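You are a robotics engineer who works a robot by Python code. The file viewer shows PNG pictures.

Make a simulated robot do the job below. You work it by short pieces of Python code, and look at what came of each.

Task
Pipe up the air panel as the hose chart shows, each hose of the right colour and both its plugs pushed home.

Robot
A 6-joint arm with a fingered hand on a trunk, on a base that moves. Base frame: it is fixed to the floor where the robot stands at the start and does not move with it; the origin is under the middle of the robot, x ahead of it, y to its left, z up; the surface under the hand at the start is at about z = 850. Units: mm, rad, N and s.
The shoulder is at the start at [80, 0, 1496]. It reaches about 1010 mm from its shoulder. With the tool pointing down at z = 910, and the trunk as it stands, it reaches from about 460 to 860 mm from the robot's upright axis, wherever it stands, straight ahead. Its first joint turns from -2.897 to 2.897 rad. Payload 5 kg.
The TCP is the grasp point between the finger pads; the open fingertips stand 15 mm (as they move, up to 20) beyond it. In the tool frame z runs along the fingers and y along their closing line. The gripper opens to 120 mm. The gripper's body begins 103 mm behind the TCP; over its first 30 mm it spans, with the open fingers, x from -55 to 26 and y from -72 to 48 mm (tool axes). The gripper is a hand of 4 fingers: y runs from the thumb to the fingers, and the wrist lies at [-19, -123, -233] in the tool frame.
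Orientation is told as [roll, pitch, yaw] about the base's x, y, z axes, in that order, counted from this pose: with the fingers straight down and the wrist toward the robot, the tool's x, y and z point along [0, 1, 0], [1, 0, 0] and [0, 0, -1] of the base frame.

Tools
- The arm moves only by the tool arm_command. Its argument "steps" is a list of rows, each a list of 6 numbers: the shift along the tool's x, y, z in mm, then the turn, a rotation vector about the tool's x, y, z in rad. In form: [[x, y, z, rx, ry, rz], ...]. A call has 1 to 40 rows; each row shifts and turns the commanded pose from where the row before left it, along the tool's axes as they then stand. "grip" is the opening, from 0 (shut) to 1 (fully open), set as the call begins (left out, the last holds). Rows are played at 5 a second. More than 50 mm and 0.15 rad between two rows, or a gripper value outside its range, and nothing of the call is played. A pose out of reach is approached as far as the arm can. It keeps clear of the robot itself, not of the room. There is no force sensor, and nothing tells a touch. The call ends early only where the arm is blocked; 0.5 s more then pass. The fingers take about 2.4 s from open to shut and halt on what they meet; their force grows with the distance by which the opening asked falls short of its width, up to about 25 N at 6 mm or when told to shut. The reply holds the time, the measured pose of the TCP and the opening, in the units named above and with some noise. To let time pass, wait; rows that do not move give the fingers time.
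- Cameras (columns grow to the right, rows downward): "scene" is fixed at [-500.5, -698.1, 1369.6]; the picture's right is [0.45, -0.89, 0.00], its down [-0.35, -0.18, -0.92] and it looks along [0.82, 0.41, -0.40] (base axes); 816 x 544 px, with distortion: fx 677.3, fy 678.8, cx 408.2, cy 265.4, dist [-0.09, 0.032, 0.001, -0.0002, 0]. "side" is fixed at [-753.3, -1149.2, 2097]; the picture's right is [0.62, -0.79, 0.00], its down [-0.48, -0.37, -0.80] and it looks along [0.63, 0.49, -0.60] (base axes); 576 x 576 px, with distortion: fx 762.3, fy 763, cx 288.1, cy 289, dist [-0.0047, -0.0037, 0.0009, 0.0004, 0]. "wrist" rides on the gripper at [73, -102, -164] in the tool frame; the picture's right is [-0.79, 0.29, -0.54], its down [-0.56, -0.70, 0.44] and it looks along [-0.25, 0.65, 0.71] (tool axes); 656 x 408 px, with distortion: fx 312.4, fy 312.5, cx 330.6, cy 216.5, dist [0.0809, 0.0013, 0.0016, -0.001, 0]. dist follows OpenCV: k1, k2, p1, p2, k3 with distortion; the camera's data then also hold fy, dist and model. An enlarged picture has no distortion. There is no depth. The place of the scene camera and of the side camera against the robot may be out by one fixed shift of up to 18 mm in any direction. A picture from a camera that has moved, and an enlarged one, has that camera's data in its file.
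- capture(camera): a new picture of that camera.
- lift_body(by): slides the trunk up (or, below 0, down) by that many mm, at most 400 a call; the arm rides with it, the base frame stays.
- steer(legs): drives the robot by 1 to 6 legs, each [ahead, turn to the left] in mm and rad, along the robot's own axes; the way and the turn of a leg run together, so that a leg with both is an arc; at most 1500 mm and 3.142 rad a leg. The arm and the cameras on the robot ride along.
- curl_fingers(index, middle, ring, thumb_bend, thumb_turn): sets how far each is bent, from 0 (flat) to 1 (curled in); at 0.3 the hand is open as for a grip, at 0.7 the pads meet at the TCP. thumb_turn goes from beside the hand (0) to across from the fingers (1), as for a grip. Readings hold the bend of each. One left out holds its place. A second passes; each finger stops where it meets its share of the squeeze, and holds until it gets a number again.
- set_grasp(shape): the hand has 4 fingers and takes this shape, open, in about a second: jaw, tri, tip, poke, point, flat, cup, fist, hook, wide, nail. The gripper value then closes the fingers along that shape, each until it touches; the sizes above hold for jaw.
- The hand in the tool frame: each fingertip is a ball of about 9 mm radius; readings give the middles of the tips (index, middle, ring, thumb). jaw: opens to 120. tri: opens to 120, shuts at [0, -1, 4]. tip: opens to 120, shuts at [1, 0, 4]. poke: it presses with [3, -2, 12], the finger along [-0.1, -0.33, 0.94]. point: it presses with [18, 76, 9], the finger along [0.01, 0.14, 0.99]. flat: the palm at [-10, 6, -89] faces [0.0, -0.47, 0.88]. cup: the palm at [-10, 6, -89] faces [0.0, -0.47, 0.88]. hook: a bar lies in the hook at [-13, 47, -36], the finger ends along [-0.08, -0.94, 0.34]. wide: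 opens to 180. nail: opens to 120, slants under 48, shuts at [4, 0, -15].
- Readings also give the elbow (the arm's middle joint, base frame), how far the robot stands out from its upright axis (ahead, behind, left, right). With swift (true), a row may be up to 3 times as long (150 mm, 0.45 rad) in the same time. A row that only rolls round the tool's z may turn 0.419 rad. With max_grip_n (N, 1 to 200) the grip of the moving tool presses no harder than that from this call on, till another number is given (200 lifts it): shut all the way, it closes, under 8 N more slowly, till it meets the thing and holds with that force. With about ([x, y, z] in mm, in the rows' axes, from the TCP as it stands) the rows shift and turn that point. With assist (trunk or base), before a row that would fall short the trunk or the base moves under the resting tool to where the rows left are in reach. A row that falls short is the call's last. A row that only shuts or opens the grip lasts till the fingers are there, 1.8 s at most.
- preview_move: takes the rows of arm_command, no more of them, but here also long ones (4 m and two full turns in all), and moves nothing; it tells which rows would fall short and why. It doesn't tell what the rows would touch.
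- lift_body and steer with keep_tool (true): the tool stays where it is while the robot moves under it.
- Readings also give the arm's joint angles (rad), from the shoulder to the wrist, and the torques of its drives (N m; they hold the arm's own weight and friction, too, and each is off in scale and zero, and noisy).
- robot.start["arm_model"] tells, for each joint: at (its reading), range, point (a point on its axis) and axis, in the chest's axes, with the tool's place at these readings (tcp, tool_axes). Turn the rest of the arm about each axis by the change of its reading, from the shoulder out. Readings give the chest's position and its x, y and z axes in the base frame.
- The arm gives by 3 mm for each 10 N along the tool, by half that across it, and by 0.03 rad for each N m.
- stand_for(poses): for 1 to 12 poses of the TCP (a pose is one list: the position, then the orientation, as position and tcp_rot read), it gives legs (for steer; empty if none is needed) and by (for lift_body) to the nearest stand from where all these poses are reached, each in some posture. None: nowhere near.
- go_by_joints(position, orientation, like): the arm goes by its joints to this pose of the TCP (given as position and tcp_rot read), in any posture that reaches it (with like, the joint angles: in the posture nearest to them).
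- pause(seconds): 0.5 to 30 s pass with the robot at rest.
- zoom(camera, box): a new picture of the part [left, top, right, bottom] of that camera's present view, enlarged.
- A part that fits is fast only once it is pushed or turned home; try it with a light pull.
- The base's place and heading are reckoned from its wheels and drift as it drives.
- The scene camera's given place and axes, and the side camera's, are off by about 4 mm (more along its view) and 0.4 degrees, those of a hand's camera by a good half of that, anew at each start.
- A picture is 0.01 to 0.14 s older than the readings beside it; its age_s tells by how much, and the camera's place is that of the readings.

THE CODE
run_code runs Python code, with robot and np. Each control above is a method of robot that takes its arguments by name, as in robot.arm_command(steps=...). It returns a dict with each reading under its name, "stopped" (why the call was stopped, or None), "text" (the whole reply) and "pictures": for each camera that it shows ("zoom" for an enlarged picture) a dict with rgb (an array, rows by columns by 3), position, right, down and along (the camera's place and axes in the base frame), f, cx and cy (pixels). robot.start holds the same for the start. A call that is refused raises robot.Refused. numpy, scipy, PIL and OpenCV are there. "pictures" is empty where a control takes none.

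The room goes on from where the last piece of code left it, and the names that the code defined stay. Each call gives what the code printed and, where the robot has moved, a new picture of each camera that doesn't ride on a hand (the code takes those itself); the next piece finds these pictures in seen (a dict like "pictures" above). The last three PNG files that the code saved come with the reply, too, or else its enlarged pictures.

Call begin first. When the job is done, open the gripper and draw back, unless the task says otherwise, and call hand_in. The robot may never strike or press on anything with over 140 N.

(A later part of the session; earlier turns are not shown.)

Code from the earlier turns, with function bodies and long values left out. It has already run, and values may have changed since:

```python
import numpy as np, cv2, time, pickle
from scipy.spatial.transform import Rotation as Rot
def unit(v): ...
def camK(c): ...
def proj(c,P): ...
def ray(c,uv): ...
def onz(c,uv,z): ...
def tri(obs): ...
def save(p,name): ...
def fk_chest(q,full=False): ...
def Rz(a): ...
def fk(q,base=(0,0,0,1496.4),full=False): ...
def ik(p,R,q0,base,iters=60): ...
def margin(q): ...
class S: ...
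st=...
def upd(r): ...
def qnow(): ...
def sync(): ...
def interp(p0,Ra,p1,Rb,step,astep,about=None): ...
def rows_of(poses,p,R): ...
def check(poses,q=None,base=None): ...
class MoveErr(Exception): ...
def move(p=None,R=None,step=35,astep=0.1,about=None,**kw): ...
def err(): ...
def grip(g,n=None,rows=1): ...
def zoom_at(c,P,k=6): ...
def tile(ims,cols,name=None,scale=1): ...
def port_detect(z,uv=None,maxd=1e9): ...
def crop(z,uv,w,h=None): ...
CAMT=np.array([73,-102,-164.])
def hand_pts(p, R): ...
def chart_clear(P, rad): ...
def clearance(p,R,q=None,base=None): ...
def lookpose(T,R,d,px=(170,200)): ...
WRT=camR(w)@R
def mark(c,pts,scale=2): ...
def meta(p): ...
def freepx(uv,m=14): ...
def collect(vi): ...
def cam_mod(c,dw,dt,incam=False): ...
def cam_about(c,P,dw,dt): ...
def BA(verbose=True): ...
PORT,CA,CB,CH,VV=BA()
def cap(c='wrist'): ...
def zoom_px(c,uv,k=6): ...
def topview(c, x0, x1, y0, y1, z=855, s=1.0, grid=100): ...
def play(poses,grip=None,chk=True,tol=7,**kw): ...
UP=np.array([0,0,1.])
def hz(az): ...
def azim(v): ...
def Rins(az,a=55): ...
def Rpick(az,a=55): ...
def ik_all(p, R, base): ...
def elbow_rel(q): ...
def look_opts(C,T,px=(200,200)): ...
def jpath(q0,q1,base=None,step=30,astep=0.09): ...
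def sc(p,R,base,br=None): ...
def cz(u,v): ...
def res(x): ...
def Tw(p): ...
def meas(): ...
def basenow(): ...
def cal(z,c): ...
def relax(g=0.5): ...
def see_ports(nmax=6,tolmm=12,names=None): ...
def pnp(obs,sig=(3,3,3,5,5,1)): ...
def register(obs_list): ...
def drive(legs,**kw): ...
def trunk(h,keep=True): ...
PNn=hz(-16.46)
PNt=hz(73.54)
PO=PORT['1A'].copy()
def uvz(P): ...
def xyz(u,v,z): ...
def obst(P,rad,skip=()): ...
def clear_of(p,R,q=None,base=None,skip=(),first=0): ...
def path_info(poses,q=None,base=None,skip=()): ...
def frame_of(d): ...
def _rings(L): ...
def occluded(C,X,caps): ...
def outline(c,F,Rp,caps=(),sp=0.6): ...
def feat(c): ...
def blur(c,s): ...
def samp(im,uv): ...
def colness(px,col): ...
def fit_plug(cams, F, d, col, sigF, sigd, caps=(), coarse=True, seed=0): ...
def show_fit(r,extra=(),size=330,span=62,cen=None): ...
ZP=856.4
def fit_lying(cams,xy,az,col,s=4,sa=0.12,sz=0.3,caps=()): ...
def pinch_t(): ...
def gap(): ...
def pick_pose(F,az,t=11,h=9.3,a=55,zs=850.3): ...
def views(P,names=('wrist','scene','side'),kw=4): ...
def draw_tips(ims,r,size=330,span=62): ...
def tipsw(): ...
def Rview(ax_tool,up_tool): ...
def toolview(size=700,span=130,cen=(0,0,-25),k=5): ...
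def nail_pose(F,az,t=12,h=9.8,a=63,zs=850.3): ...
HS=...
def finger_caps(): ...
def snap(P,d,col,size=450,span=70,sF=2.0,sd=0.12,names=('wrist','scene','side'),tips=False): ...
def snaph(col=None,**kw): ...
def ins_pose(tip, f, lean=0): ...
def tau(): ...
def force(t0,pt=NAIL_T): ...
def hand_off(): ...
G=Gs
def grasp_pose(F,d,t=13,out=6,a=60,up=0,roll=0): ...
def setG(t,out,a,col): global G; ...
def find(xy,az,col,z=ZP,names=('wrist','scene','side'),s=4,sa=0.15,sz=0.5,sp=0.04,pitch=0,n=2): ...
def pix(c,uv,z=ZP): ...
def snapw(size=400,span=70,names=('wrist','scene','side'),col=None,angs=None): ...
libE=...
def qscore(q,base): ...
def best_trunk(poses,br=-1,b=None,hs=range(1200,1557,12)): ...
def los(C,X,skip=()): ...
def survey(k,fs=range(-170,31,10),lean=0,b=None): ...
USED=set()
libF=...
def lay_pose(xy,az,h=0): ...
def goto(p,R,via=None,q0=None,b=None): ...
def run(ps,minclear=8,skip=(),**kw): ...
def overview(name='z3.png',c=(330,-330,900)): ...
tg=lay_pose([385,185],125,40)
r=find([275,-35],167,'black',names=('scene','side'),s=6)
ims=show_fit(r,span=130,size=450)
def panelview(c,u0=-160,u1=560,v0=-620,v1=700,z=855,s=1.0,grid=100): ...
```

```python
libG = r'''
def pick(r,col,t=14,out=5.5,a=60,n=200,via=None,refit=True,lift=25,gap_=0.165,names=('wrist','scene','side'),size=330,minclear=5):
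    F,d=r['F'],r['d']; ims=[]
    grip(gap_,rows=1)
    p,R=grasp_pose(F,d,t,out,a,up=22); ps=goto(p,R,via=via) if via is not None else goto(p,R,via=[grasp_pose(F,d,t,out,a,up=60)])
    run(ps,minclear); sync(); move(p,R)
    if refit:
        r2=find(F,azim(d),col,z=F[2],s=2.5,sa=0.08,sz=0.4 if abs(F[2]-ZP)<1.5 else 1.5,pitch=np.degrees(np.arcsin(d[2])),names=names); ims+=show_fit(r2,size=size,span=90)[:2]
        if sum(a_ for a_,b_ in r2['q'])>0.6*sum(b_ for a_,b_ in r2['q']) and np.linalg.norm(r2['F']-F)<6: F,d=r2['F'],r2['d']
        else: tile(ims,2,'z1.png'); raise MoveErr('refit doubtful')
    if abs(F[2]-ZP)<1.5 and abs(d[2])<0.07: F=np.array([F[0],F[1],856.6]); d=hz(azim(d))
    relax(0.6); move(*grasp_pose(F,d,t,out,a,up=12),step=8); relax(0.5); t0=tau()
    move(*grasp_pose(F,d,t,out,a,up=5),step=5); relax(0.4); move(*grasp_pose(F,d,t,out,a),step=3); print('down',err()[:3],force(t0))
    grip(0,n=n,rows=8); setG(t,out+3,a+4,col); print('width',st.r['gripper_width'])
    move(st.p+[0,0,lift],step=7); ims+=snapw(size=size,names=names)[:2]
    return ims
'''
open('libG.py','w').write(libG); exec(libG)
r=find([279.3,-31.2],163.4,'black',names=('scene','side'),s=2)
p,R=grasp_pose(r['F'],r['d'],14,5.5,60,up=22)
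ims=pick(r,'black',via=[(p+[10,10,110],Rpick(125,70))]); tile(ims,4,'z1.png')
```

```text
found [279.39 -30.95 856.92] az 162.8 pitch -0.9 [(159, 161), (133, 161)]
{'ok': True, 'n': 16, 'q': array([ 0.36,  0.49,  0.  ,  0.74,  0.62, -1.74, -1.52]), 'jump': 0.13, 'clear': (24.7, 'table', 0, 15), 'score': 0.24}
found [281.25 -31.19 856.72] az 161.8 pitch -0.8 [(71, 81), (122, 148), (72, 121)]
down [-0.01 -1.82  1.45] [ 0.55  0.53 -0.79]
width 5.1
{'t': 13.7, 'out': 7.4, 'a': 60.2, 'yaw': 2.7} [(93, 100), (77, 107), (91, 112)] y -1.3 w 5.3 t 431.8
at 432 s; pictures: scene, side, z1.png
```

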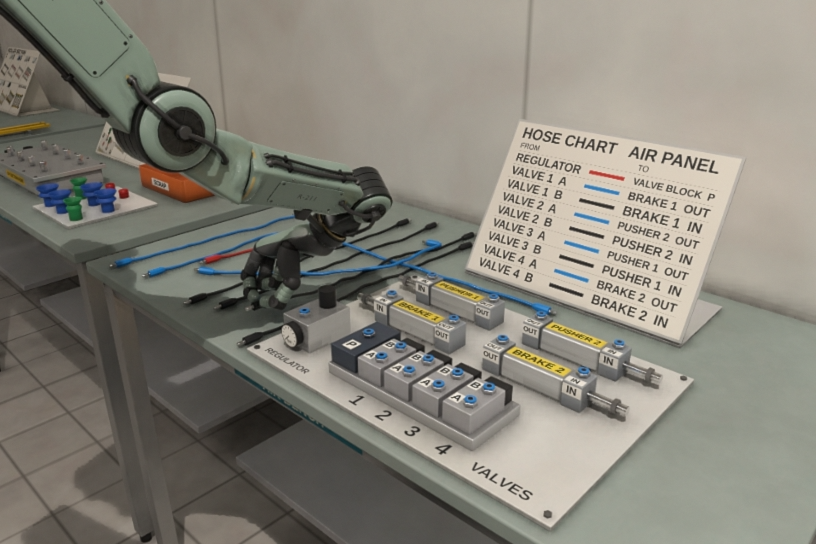

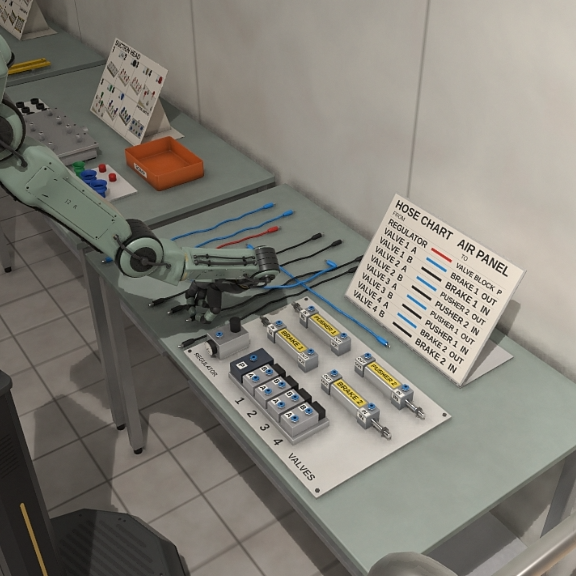

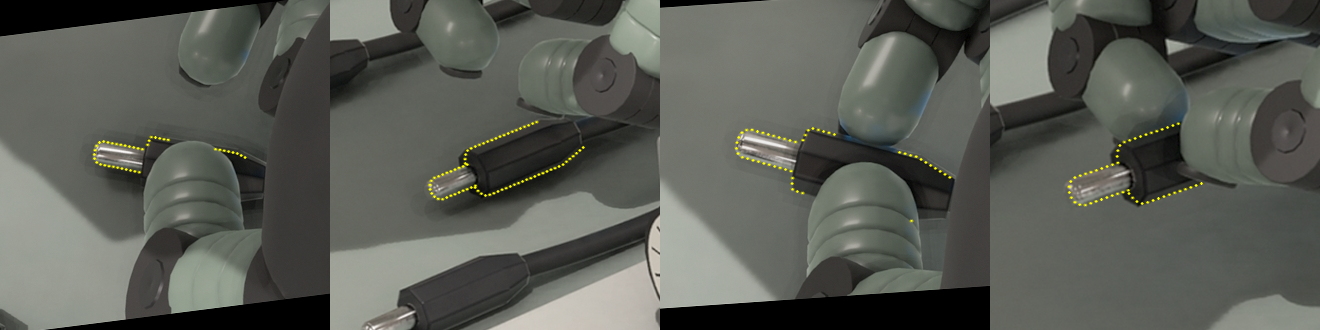

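```python
def pin_pose(P,az,el=0):
    d=unit(G['d']); e=np.radians(el); D=np.cos(e)*hz(az)+np.sin(e)*UP
    R=Rot.align_vectors([D,np.cross(hz(az),UP)],[d,[0,1,0]],weights=[1e3,1])[0].as_matrix()
    return np.asarray(P,float)-R@G['F'],R
libG+='''
def pin_pose(P,az,el=0):
    d=unit(G['d']); e=np.radians(el); D=np.cos(e)*hz(az)+np.sin(e)*UP
    R=Rot.align_vectors([D,np.cross(hz(az),UP)],[d,[0,1,0]],weights=[1e3,1])[0].as_matrix()
    return np.asarray(P,float)-R@G['F'],R
'''; open('libG.py','w').write(libG)
run(goto(*pin_pose([330,0,1230],40,30),via=[pin_pose([280,0,1000],115,0)]))
ims=snapw(size=330); tile(ims,3,'z1.png'); overview('z2.png',(450,-50,1000))
```

```text
{'ok': True, 'n': 27, 'q': array([ 0.25, -0.31,  0.  ,  2.48,  0.29, -1.03,  0.96]), 'jump': 0.12, 'clear': (30.9, 'table', 11, 0), 'score': -0.13}
Traceback (most recent call last):
  File "code61", line 11, in <module>
    run(goto(*pin_pose([330,0,1230],40,30),via=[pin_pose([280,0,1000],115,0)]))
    ~~~^^^^^^^^^^^^^^^^^^^^^^^^^^^^^^^^^^^^^^^^^^^^^^^^^^^^^^^^^^^^^^^^^^^^^^^^
MoveErr: would fall short: row 26, 27 (row 26: the arm would meet the robot's body; short by 14.0 mm and 0.052 rad; no clear posture reaches the last pose from here; it does with the base -100.0 mm ahead and 0.0 to the left; it does with the tool turned by [0.087, 0.087, 0.227] rad about the base axes; with assist the robot looks for a place from which the rows are in reach)
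fingertips at the last pose, as now bent (base frame): [[329.0, -20.0, 1232.0], [277.0, -47.0, 1244.0], [262.0, -59.0, 1230.0], [309.0, -3.0, 1229.0]]
at 432 s; pictures: scene, side
```

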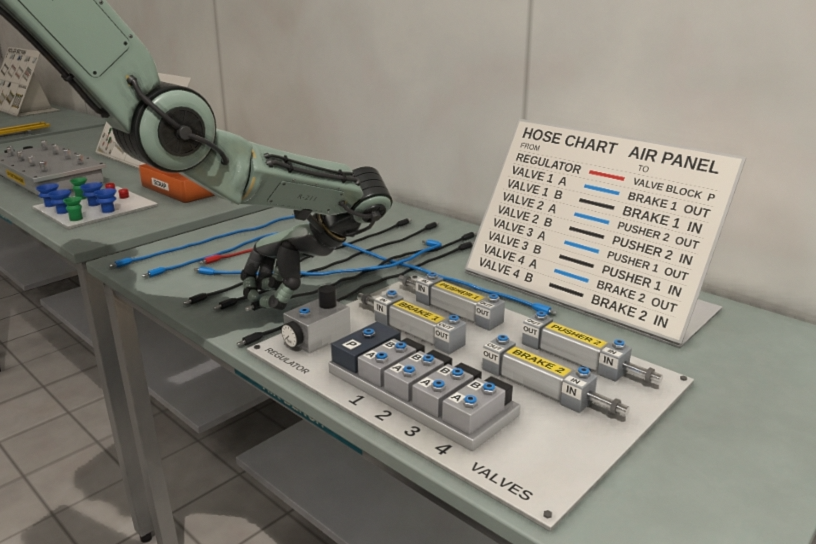

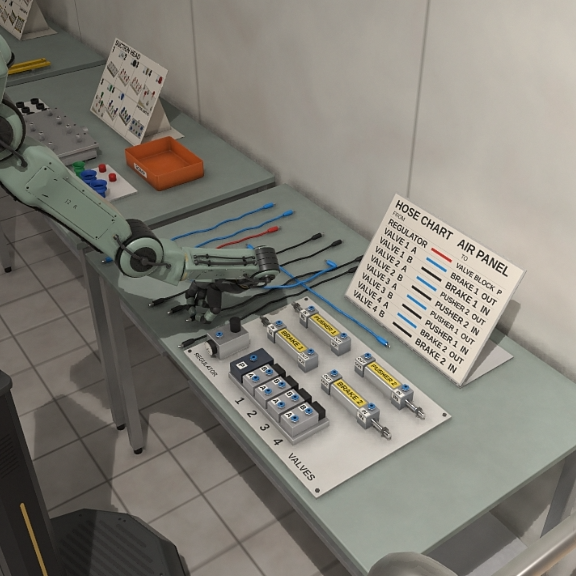

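```python
run(goto(*pin_pose([400,20,1230],55,25),via=[pin_pose([285,0,1000],115,0)]))
ims=snapw(size=330); tile(ims,3,'z1.png'); overview('z2.png',(450,-50,1000))
```

```text
{'ok': True, 'n': 23, 'q': array([ 0.28, -0.02,  0.  ,  2.28,  0.49, -1.26,  0.73]), 'jump': 0.11, 'clear': (31.0, 'table', 11, 0), 'score': 0.24}
{'t': 9.4, 'out': 6.5, 'a': 78.2, 'yaw': 1.6} [(82, 90), (25, 25), (0, 0)] y -2.6 w 5.4 t 437.0
at 438 s; pictures: scene, side, z1.png, z2.png
```

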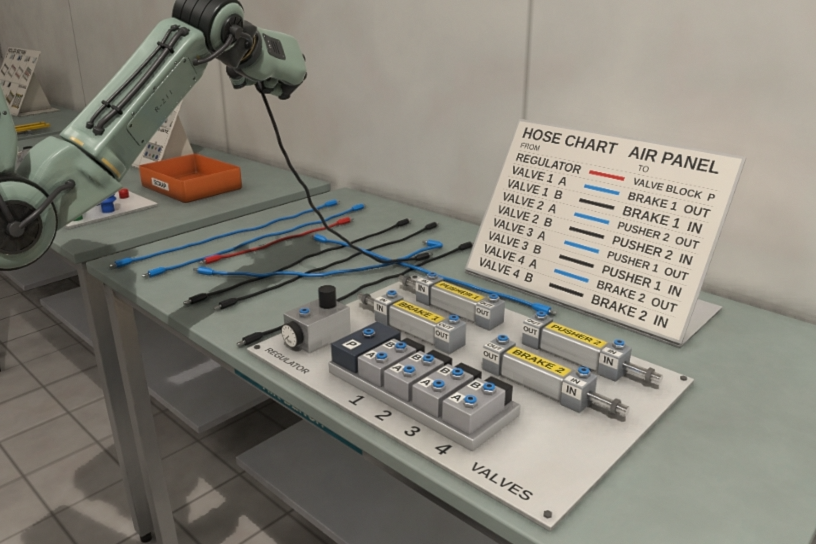

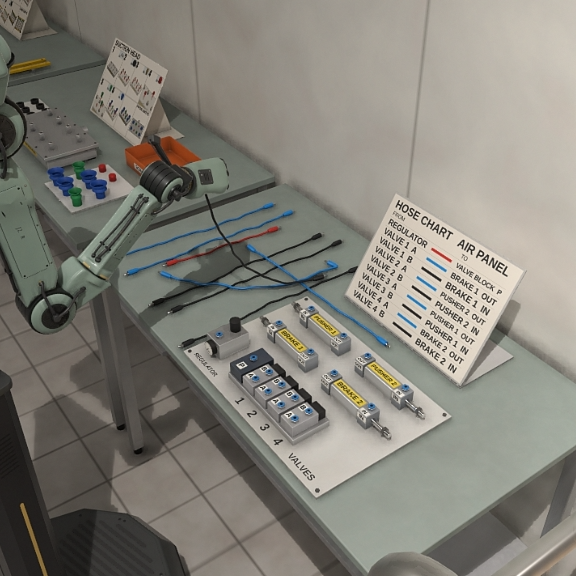

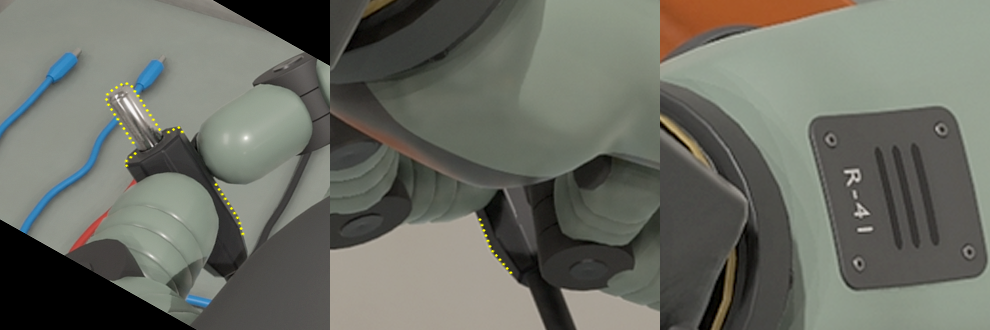

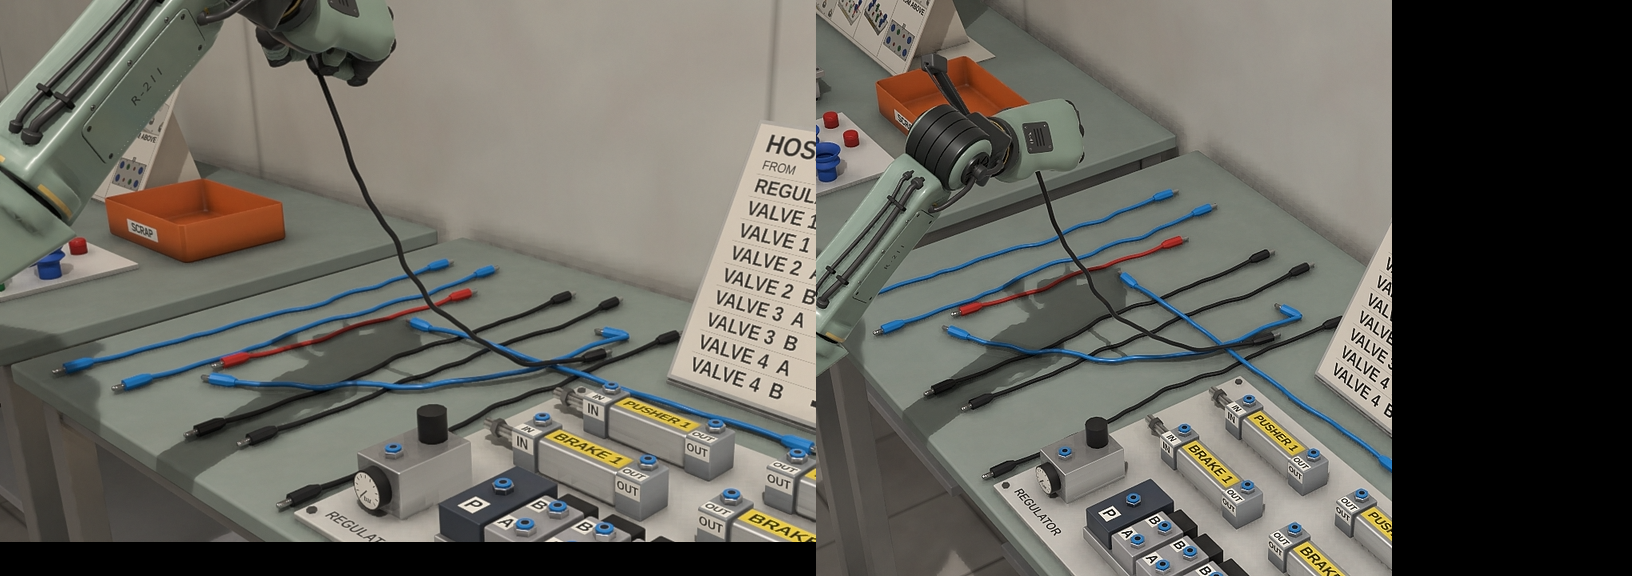

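```python
run(goto(*pin_pose([500,-60,1545],10,80),via=[pin_pose([470,-20,1400],35,60)]))
upd(robot.pause(seconds=2)); print(st.r['gripper_width'])
overview('z2.png',(480,-60,1000)); save(zoom_px('wrist',proj(cap(),st.p+st.R@[8,0,-10]),4),'z1.png')
```

```text
{'ok': True, 'n': 14, 'q': array([-0.04,  0.45,  0.  ,  2.3 , -0.55, -1.19,  1.77]), 'jump': 0.11, 'clear': (268.5, 'chart', 9, 7), 'score': 0.18}
5.3
at 446 s; pictures: scene, side, z2.png, z1.png
```

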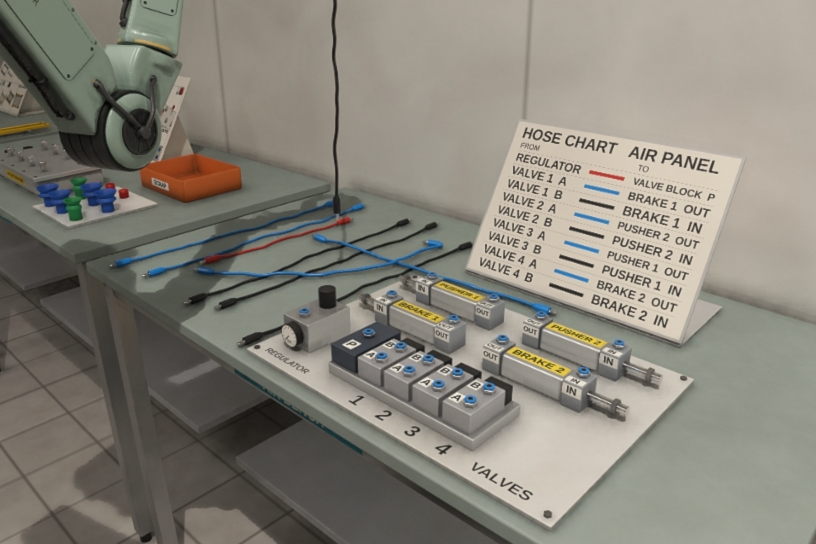

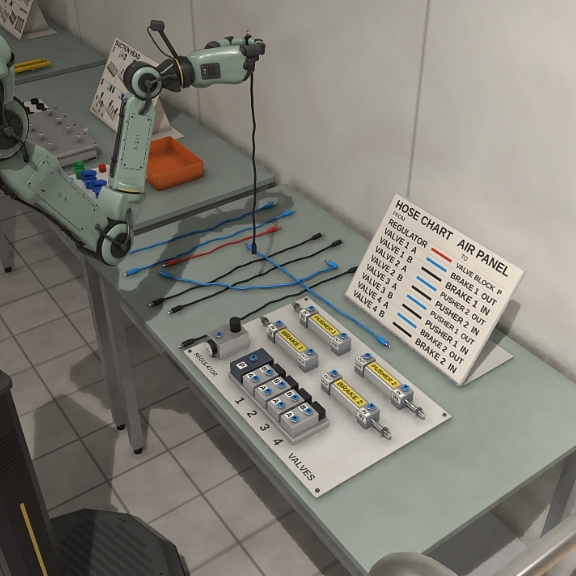

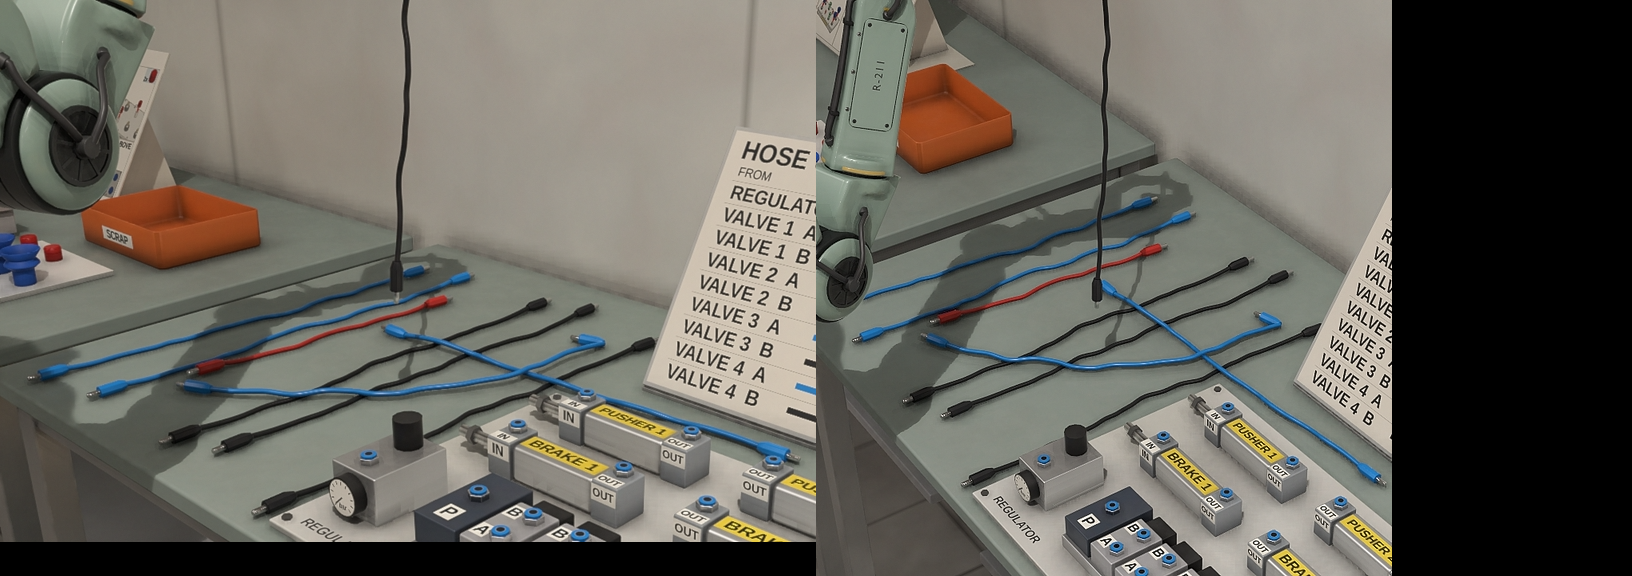

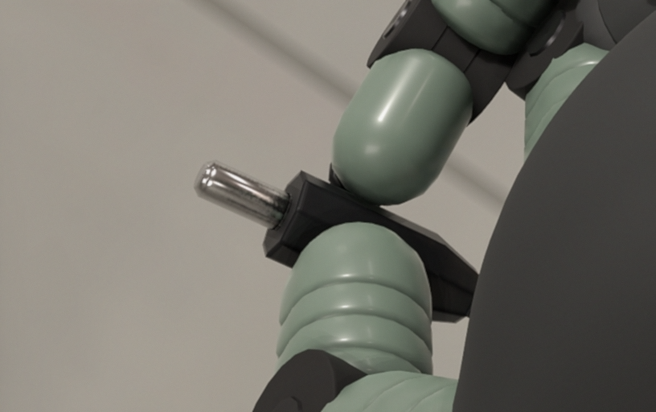

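```python
S1=xyz(160,-405,0)
run(goto(*pin_pose([S1[0]+5,S1[1]-8,1500],-25,80),via=[pin_pose([400,-380,1545],-10,80),pin_pose([290,-640,1545],-22,80)]))
upd(robot.pause(seconds=3))
zs=zoom_at('scene',[S1[0],S1[1],920],4); zd=zoom_at('side',[S1[0],S1[1],920],4); tile([zs,zd],2,'z1.png')
print(meta(zs)); print(proj(zs,np.array([S1[0],S1[1],915])),proj(zd,np.array([S1[0],S1[1],915])))
```

```text
{'ok': True, 'n': 27, 'q': array([ 1.23,  0.74,  0.  ,  1.49,  0.26, -0.63,  1.36]), 'jump': 0.08, 'clear': (260.3, 'box3', 23, 6), 'score': 0.24}
{'position': array([-493.56, -702.06, 1377.1 ]), 'right': array([ 0.45, -0.89, -0.  ]), 'down': array([-0.35, -0.18, -0.92]), 'along': array([ 0.82,  0.41, -0.39]), 'f': 2537.2, 'cx': -770.6, 'cy': -327.5, 'age_s': 0.033, 'cam': 'scene'}
[476.44 281.24] [286.88 294.58]
at 456 s; pictures: scene, side, z1.png
```

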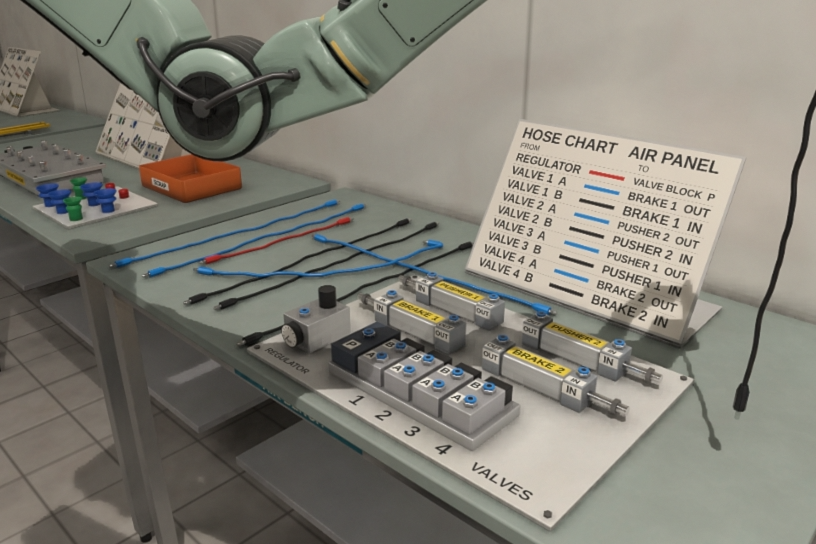

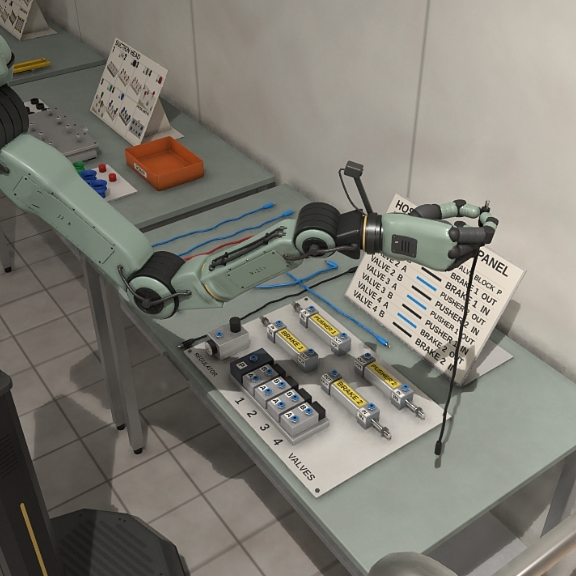

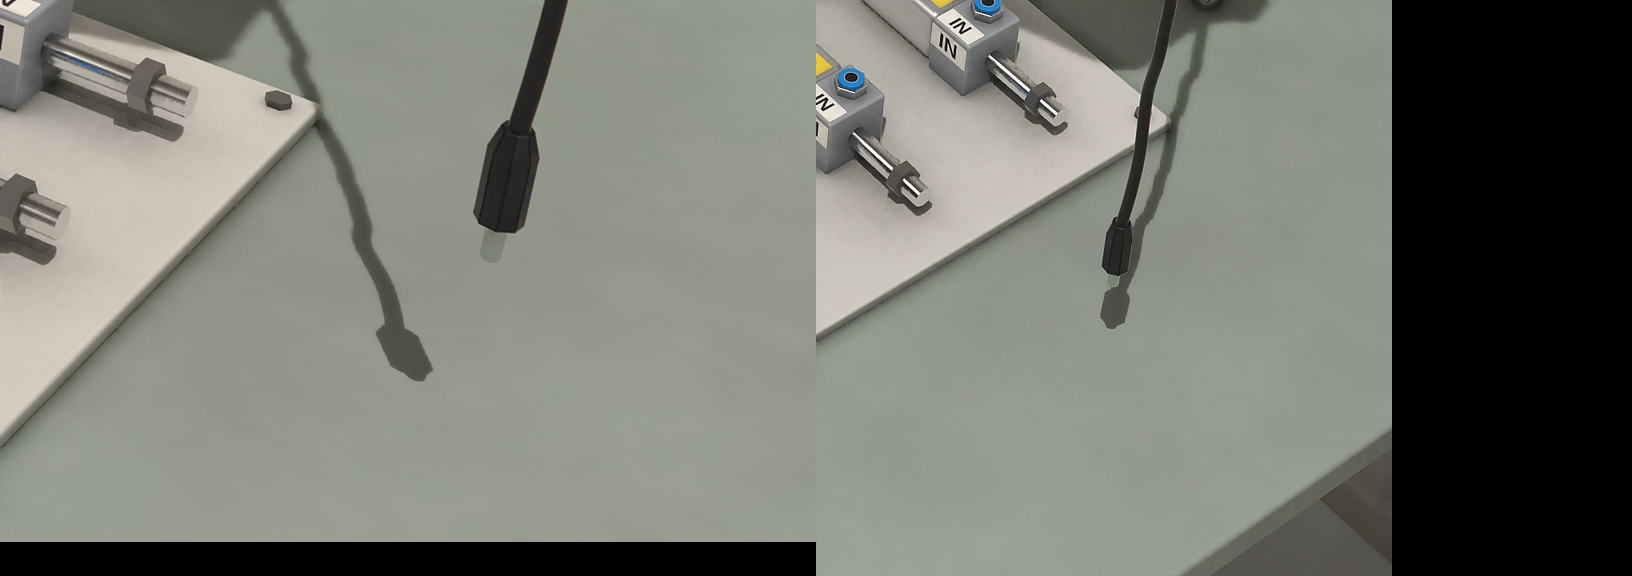

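```python
B=np.array([S1[0]+5,S1[1]-8,850.]); e=hz(122)
ps=goto(*pin_pose(B+e*210+[0,0,440],-25,75),via=[pin_pose(B+e*12+[0,0,580],-25,80),pin_pose(B+e*60+[0,0,562],-25,80),pin_pose(B+e*120+[0,0,525],-25,80)])
run(ps)
tg=ins_pose(PORT['4B']+[-10,-10,140],-100); print([ (q,qscore(q,basenow())) for q in ik_all(*tg,basenow())],qnow())
print(best_trunk([tg,ins_pose(PORT['4B']-[0,0,14],-100)]),best_trunk([ins_pose(PORT['4B']+[0,0,100],-110),ins_pose(PORT['4B']-[0,0,14],-110)]))
survey('4B',range(-120,-20,10))
overview('z2.png',(220,-600,1000))
```

```text
{'ok': True, 'n': 13, 'q': array([ 1.35,  0.08,  0.  ,  1.95,  0.54, -0.56,  1.03]), 'jump': 0.1, 'clear': (310.0, 'box1', 23, 5), 'score': 0.32}
[(array([ 0.88, -0.12,  0.  ,  1.81, -0.61, -0.37, -0.85]), np.float64(0.16604549126257062)), (array([ 0.88, -0.12,  0.  ,  1.81,  2.53,  0.37,  2.29]), np.float64(0.16604549126257062))] [ 1.36  0.08  0.    1.95  0.56 -0.55  1.02]
(np.float64(0.25764083848180375), 1356) (np.float64(0.3477518672072104), 1332)
  4B f -110 clear (3.5, '4A', 3) cam (5.5, '4A') arm- 0.38@1296 arm+ 0.37@1308 los 1
  4B f -100 clear (1.7, '4A', 3) cam (3.7, '4A') arm- 0.30@1296 arm+ 0.19@1404 los -1
  4B f  -90 clear (1.7, '4A', 3) cam (2.9, '4A') arm- 0.27@1296 arm+ -0.11@1536 los 4
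  4B f  -80 clear (1.7, '4A', 3) cam (2.9, '4A') arm- 0.28@1296 arm+ 0.25@1356 los 6
  4B f  -70 clear (2.1, '4A', 3) cam (3.8, '4A') arm- 0.32@1284 arm+ 0.32@1284 los 6
  4B f  -60 clear (4.9, '4A', 3) cam (5.7, '4A') arm- 0.35@1272 arm+ 0.35@1272 los 0
  4B f  -50 clear (2.2, '3B', 2) cam (6.6, 'box1') arm- 0.39@1224 arm+ 0.39@1224 los -0
  4B f  -40 clear (-0.1, '3B', 2) cam (6.6, 'box1') arm- 0.41@1236 arm+ 0.41@1236 los -0
  4B f  -30 clear (-0.1, '3B', 2) cam (6.6, 'box1') arm- 0.30@1284 arm+ 0.42@1536 los 3
at 459 s; pictures: scene, side, z2.png
```

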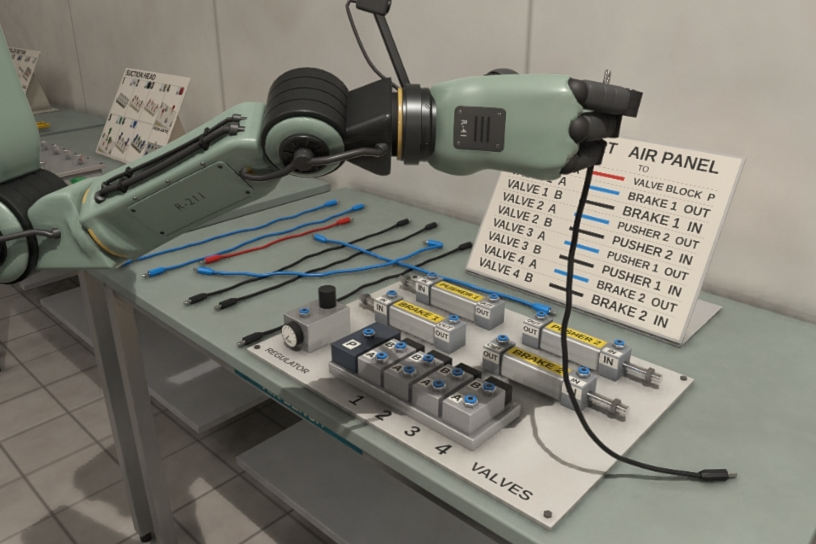

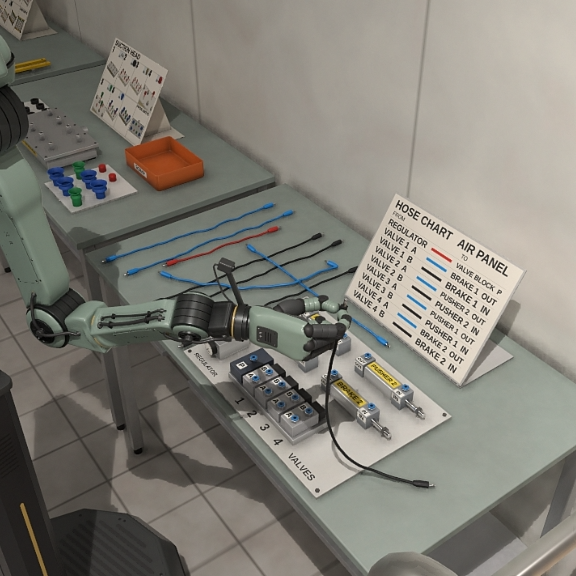

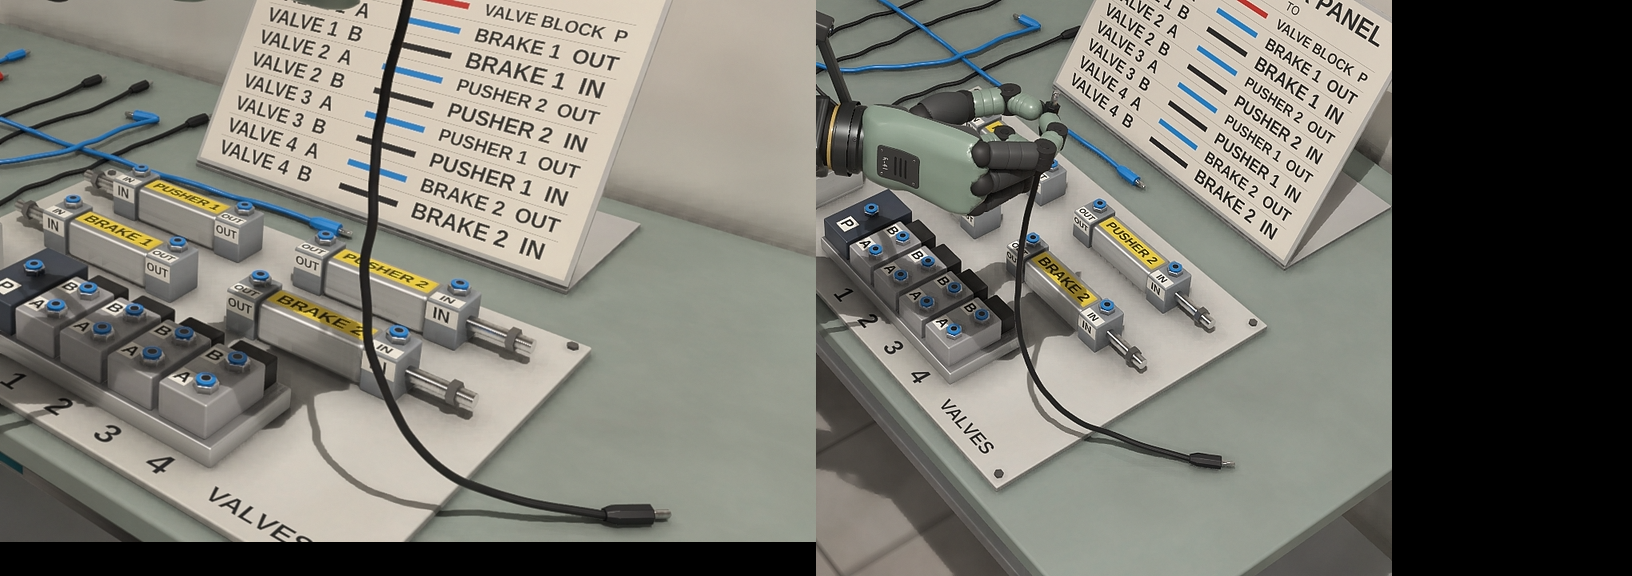

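```python
trunk(1470,keep=False)
tg=ins_pose(PORT['4B']+[-25,-10,130],-110)
run(goto(*tg,via=[pin_pose([140,-510,1150],60,0)]))
trunk(1350); print(qnow(),err())
ims=snapw(size=330,angs=(60,75,90)); tile(ims,3,'z1.png'); overview('z2.png',(220,-550,1000))
```

```text
{'ok': True, 'n': 43, 'q': array([ 0.8 , -0.08,  0.  ,  1.99, -0.76, -0.7 , -0.75]), 'jump': 0.1, 'clear': (113.6, '4A', 3, 33), 'score': 0.05}
[ 0.8   0.05  0.    2.23 -0.55 -1.   -1.05] [ 0.53  0.53 -0.39  3.21 -1.33  0.76]
{'t': 3.3, 'out': 7.0, 'a': 79.4, 'yaw': 2.0} [(23, 56), (56, 123), (22, 109)] y -0.1 w 0.0 t 473.3
at 473 s; pictures: scene, side, z1.png, z2.png
```

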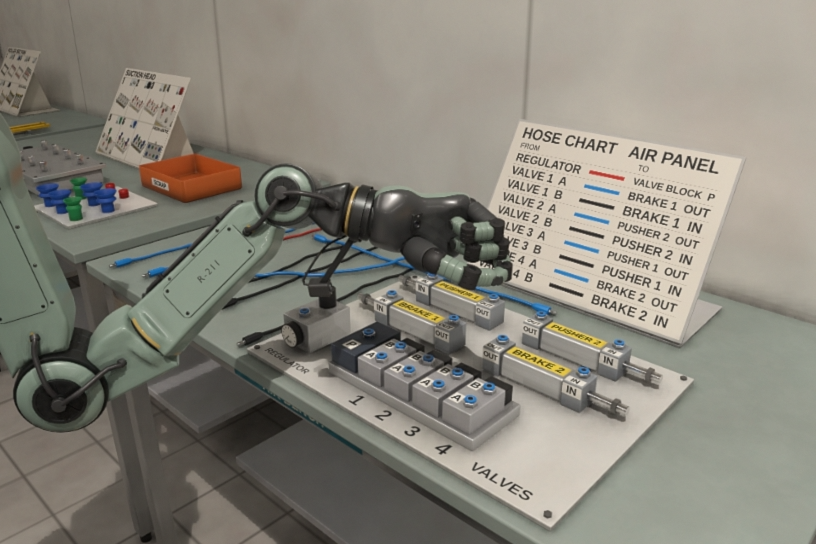

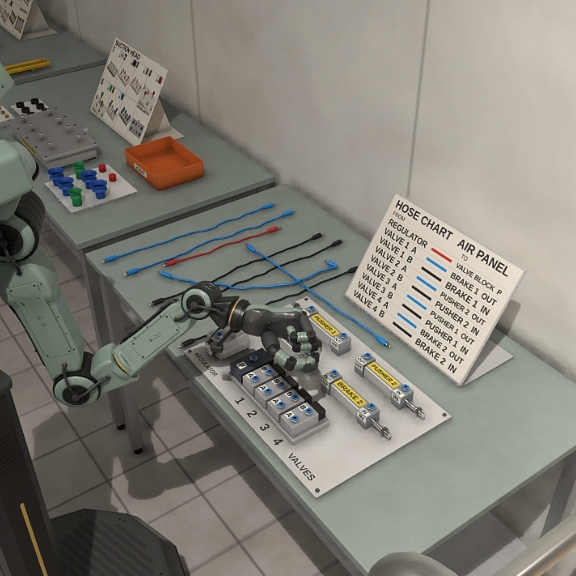

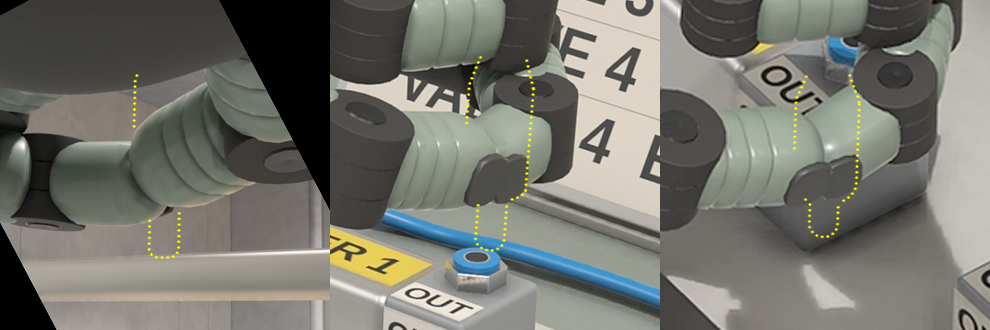

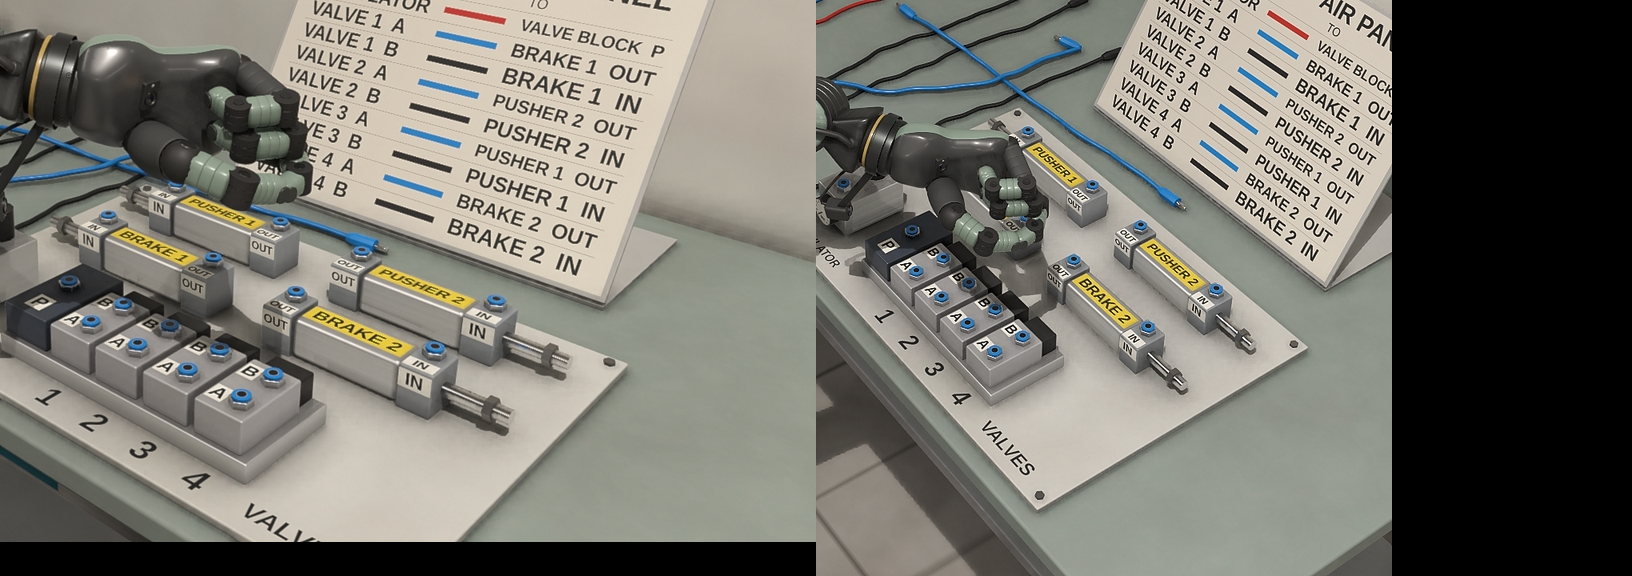

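```python
zs=zoom_px('side',(300,500),3); zs2=zoom_px('scene',(380,470),2.5)
tile([zs,zs2],2,'z1.png')
trunk(1500,keep=False)
c=[]
rng=np.random.default_rng(1); b=basenow()
for n in range(6000):
    q=np.array([rng.uniform(0.9,1.7),rng.uniform(-0.3,0.5),0,rng.uniform(1.4,2.4),rng.uniform(-1.5,1.5),rng.uniform(-1.85,-0.6),rng.uniform(-2,2)])
    p,R=fk(q,b); C=p+R@CAMT; M=WRT@R.T; cam=dict(position=C,right=M[0],down=M[1],along=M[2],f=312.4,cx=330.6,cy=216.5)
    T=np.array([[50,-550,0],[300,-550,0],[-150,-550,0],[50,-850,0],[50,-300,0.]])
    if ((T-C)@M[2]).min()<100 or uvz(C)[0]>-230: continue
    s=sum(freepx(u) for u in proj(cam,T))
    if s>=4 and clear_of(p,R,q,b)[0]>60 and qscore(q,b)>0.05: c.append((s,np.abs(q-qnow()).sum(),q,p,R))
c.sort(key=lambda x:(-x[0],x[1])); print(len(c),c[0][:4])
run(jpath(qnow(),c[0][2]))
w=cap(); save(mark(w,{str(t):np.array(t,float) for t in [(0,-500,0),(200,-500,0),(0,-700,0),(-200,-500,0)]},1.8),'z2.png')
```

```text
99 (5, np.float64(1.5220451328881905), array([ 1.09, -0.2 ,  0.  ,  2.22, -0.32, -1.72, -1.07]), array([ -67.74, -326.67,  964.08]))
{'ok': True, 'n': 14, 'q': array([ 1.09, -0.2 ,  0.  ,  2.22, -0.32, -1.72, -1.07]), 'jump': 0.06, 'clear': (121.4, 'box1', 4, 9), 'score': 0.19}
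at 479 s; pictures: scene, side, z1.png, z2.png
```

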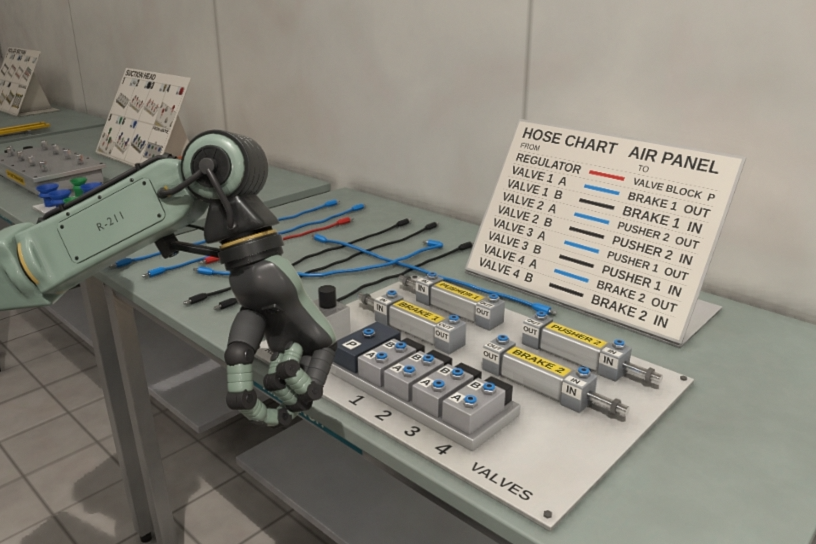

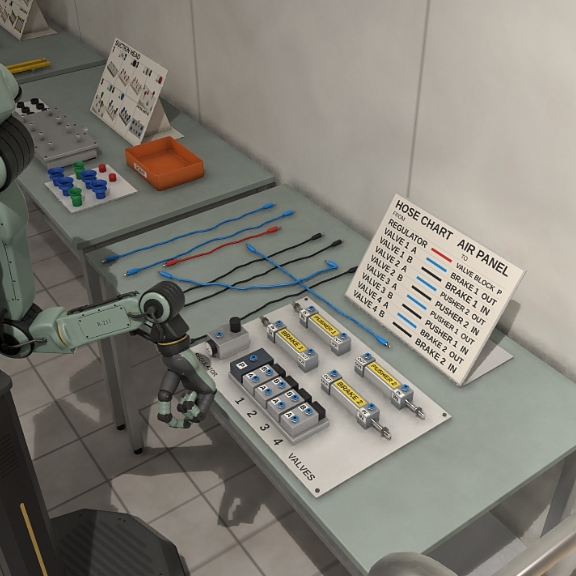

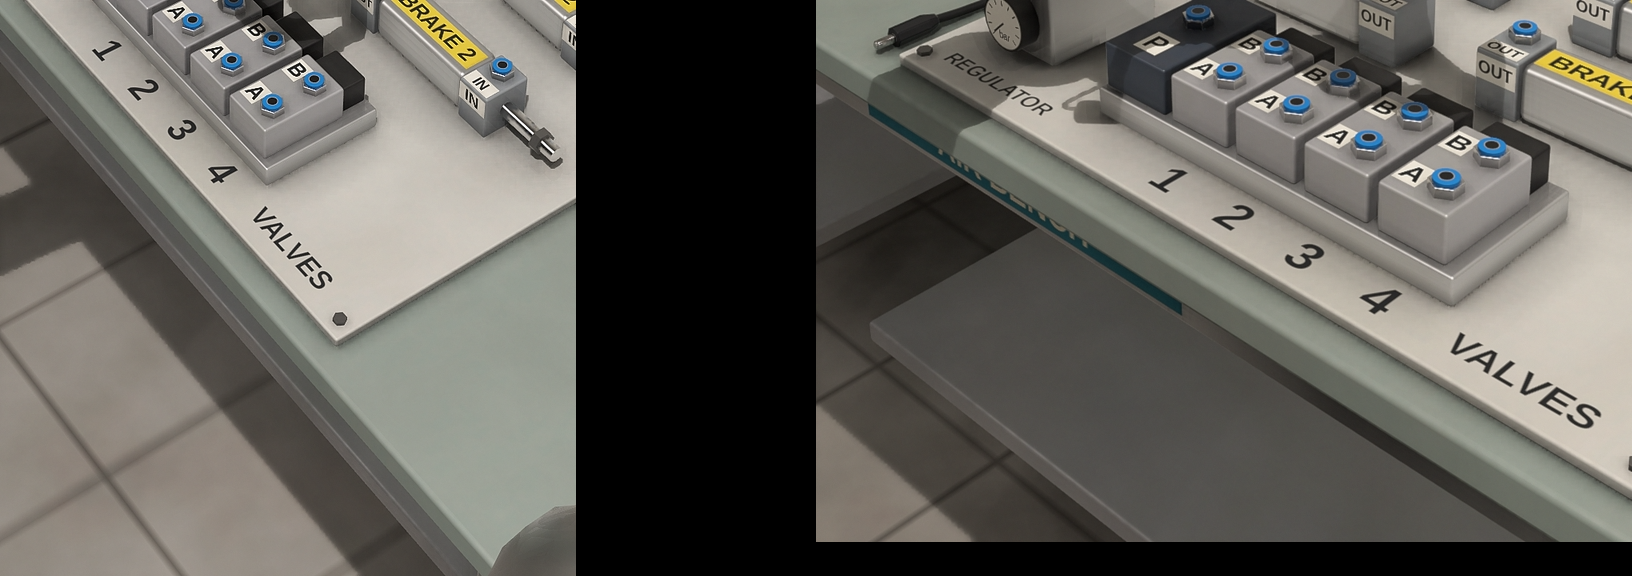

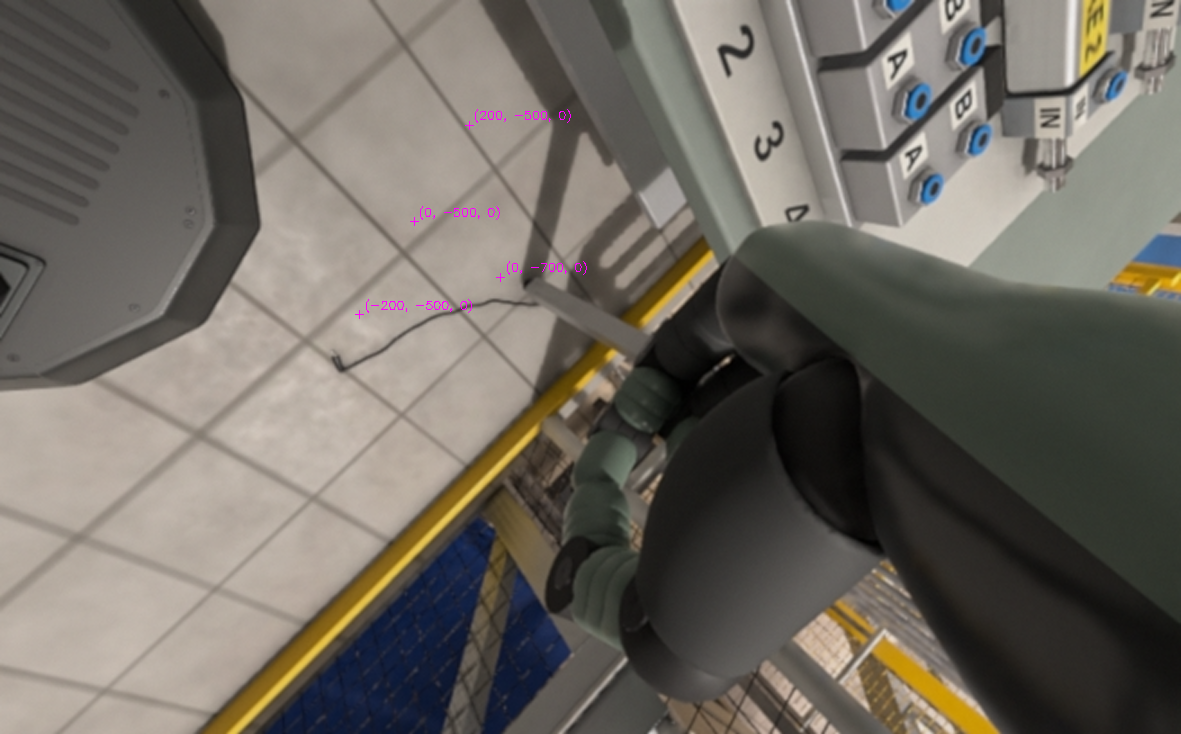

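```python
w=cap(); z=zoom_px('wrist',(190,198),6); z2=zoom_px('wrist',(260,170),4)
tile([z,z2],2,'z1.png')
a_=onz(w,(187,196),6); print(a_,onz(w,(189,205),6),onz(w,(298,168),3))
b=basenow()
for az in (0,30,60,90,120):
    print(az,[(h,[q.round(2).tolist() for q in ik_all(*grasp_pose(a_,hz(az),a=90,out=3),(b[0],b[1],b[2],h)) if q[5]<0]) for h in (730,800)])
print(st.r['trunk travel left (down, up)'],b)
```

```text
[-283.23 -499.67    6.  ] [-309.27 -519.76    6.  ] [  -5.35 -802.24    3.  ]
0 [(730, [[2.05, 0.16, 0.0, 1.2, 0.39, -0.82, -0.68]]), (800, [[2.05, 0.26, 0.0, 0.83, 0.54, -0.57, -0.87]])]
30 [(730, [[2.12, 0.33, 0.0, 0.96, 0.66, -1.05, -1.34]]), (800, [])]
60 [(730, [[2.12, 0.63, 0.0, 0.44, 0.71, -1.19, -1.91]]), (800, [])]
90 [(730, []), (800, [])]
120 [(730, []), (800, [])]
[-777.0, 63.0] (np.float64(-200.59255356065327), np.float64(0.11530221957339526), np.float64(0.0006875145174804402), np.float64(1497.3))
at 479 s; pictures: z1.png
```

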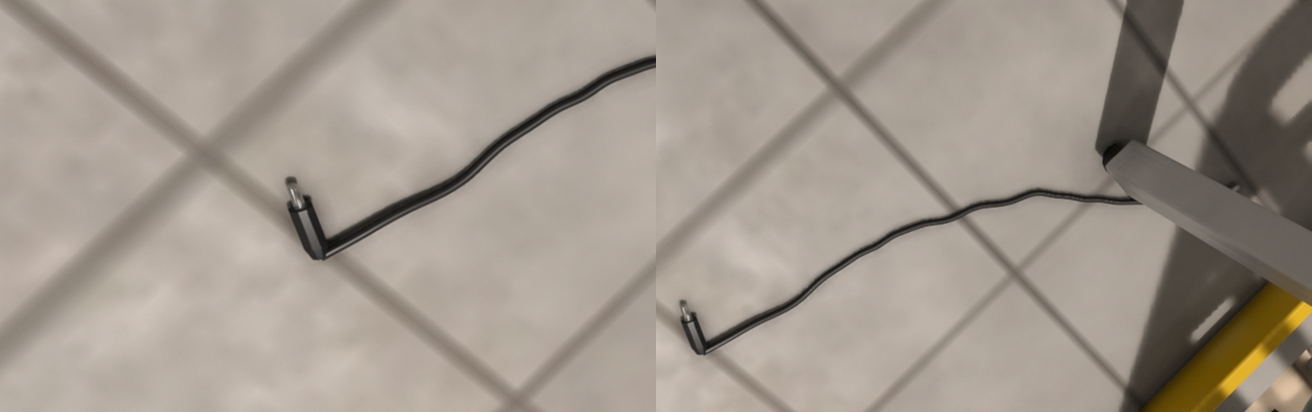

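```python
grip(0.2,rows=4)
Ff=np.array([-285,-502,6.4]); pf=grasp_pose(Ff,hz(38),a=90,out=3,up=150)
qf=[q for q in ik_all(*pf,(b[0],b[1],b[2],730)) if q[5]<0][0]; print(qf)
ps=jpath(qnow(),qf); print(np.array([p for p,R in ps])[::3]); play(ps); sync()
trunk(1130,keep=False); print(st.r['position'],st.r['elbow'])
w=cap(); save(mark(w,{'F':Ff}),'z1.png')
```

```text
[ 2.13  0.32  0.    1.43  0.6  -1.51 -1.19]
[[ -72.04 -347.01  946.22]
 [-102.16 -404.37  909.98]
 [-153.86 -454.82  895.17]
 [-223.73 -493.18  897.6 ]
 [-297.12 -513.58  910.95]]
[-294.5, -514.9, 543.8] [-206.6, -138.9, 757.3]
at 488 s; pictures: scene, side, z1.png
```

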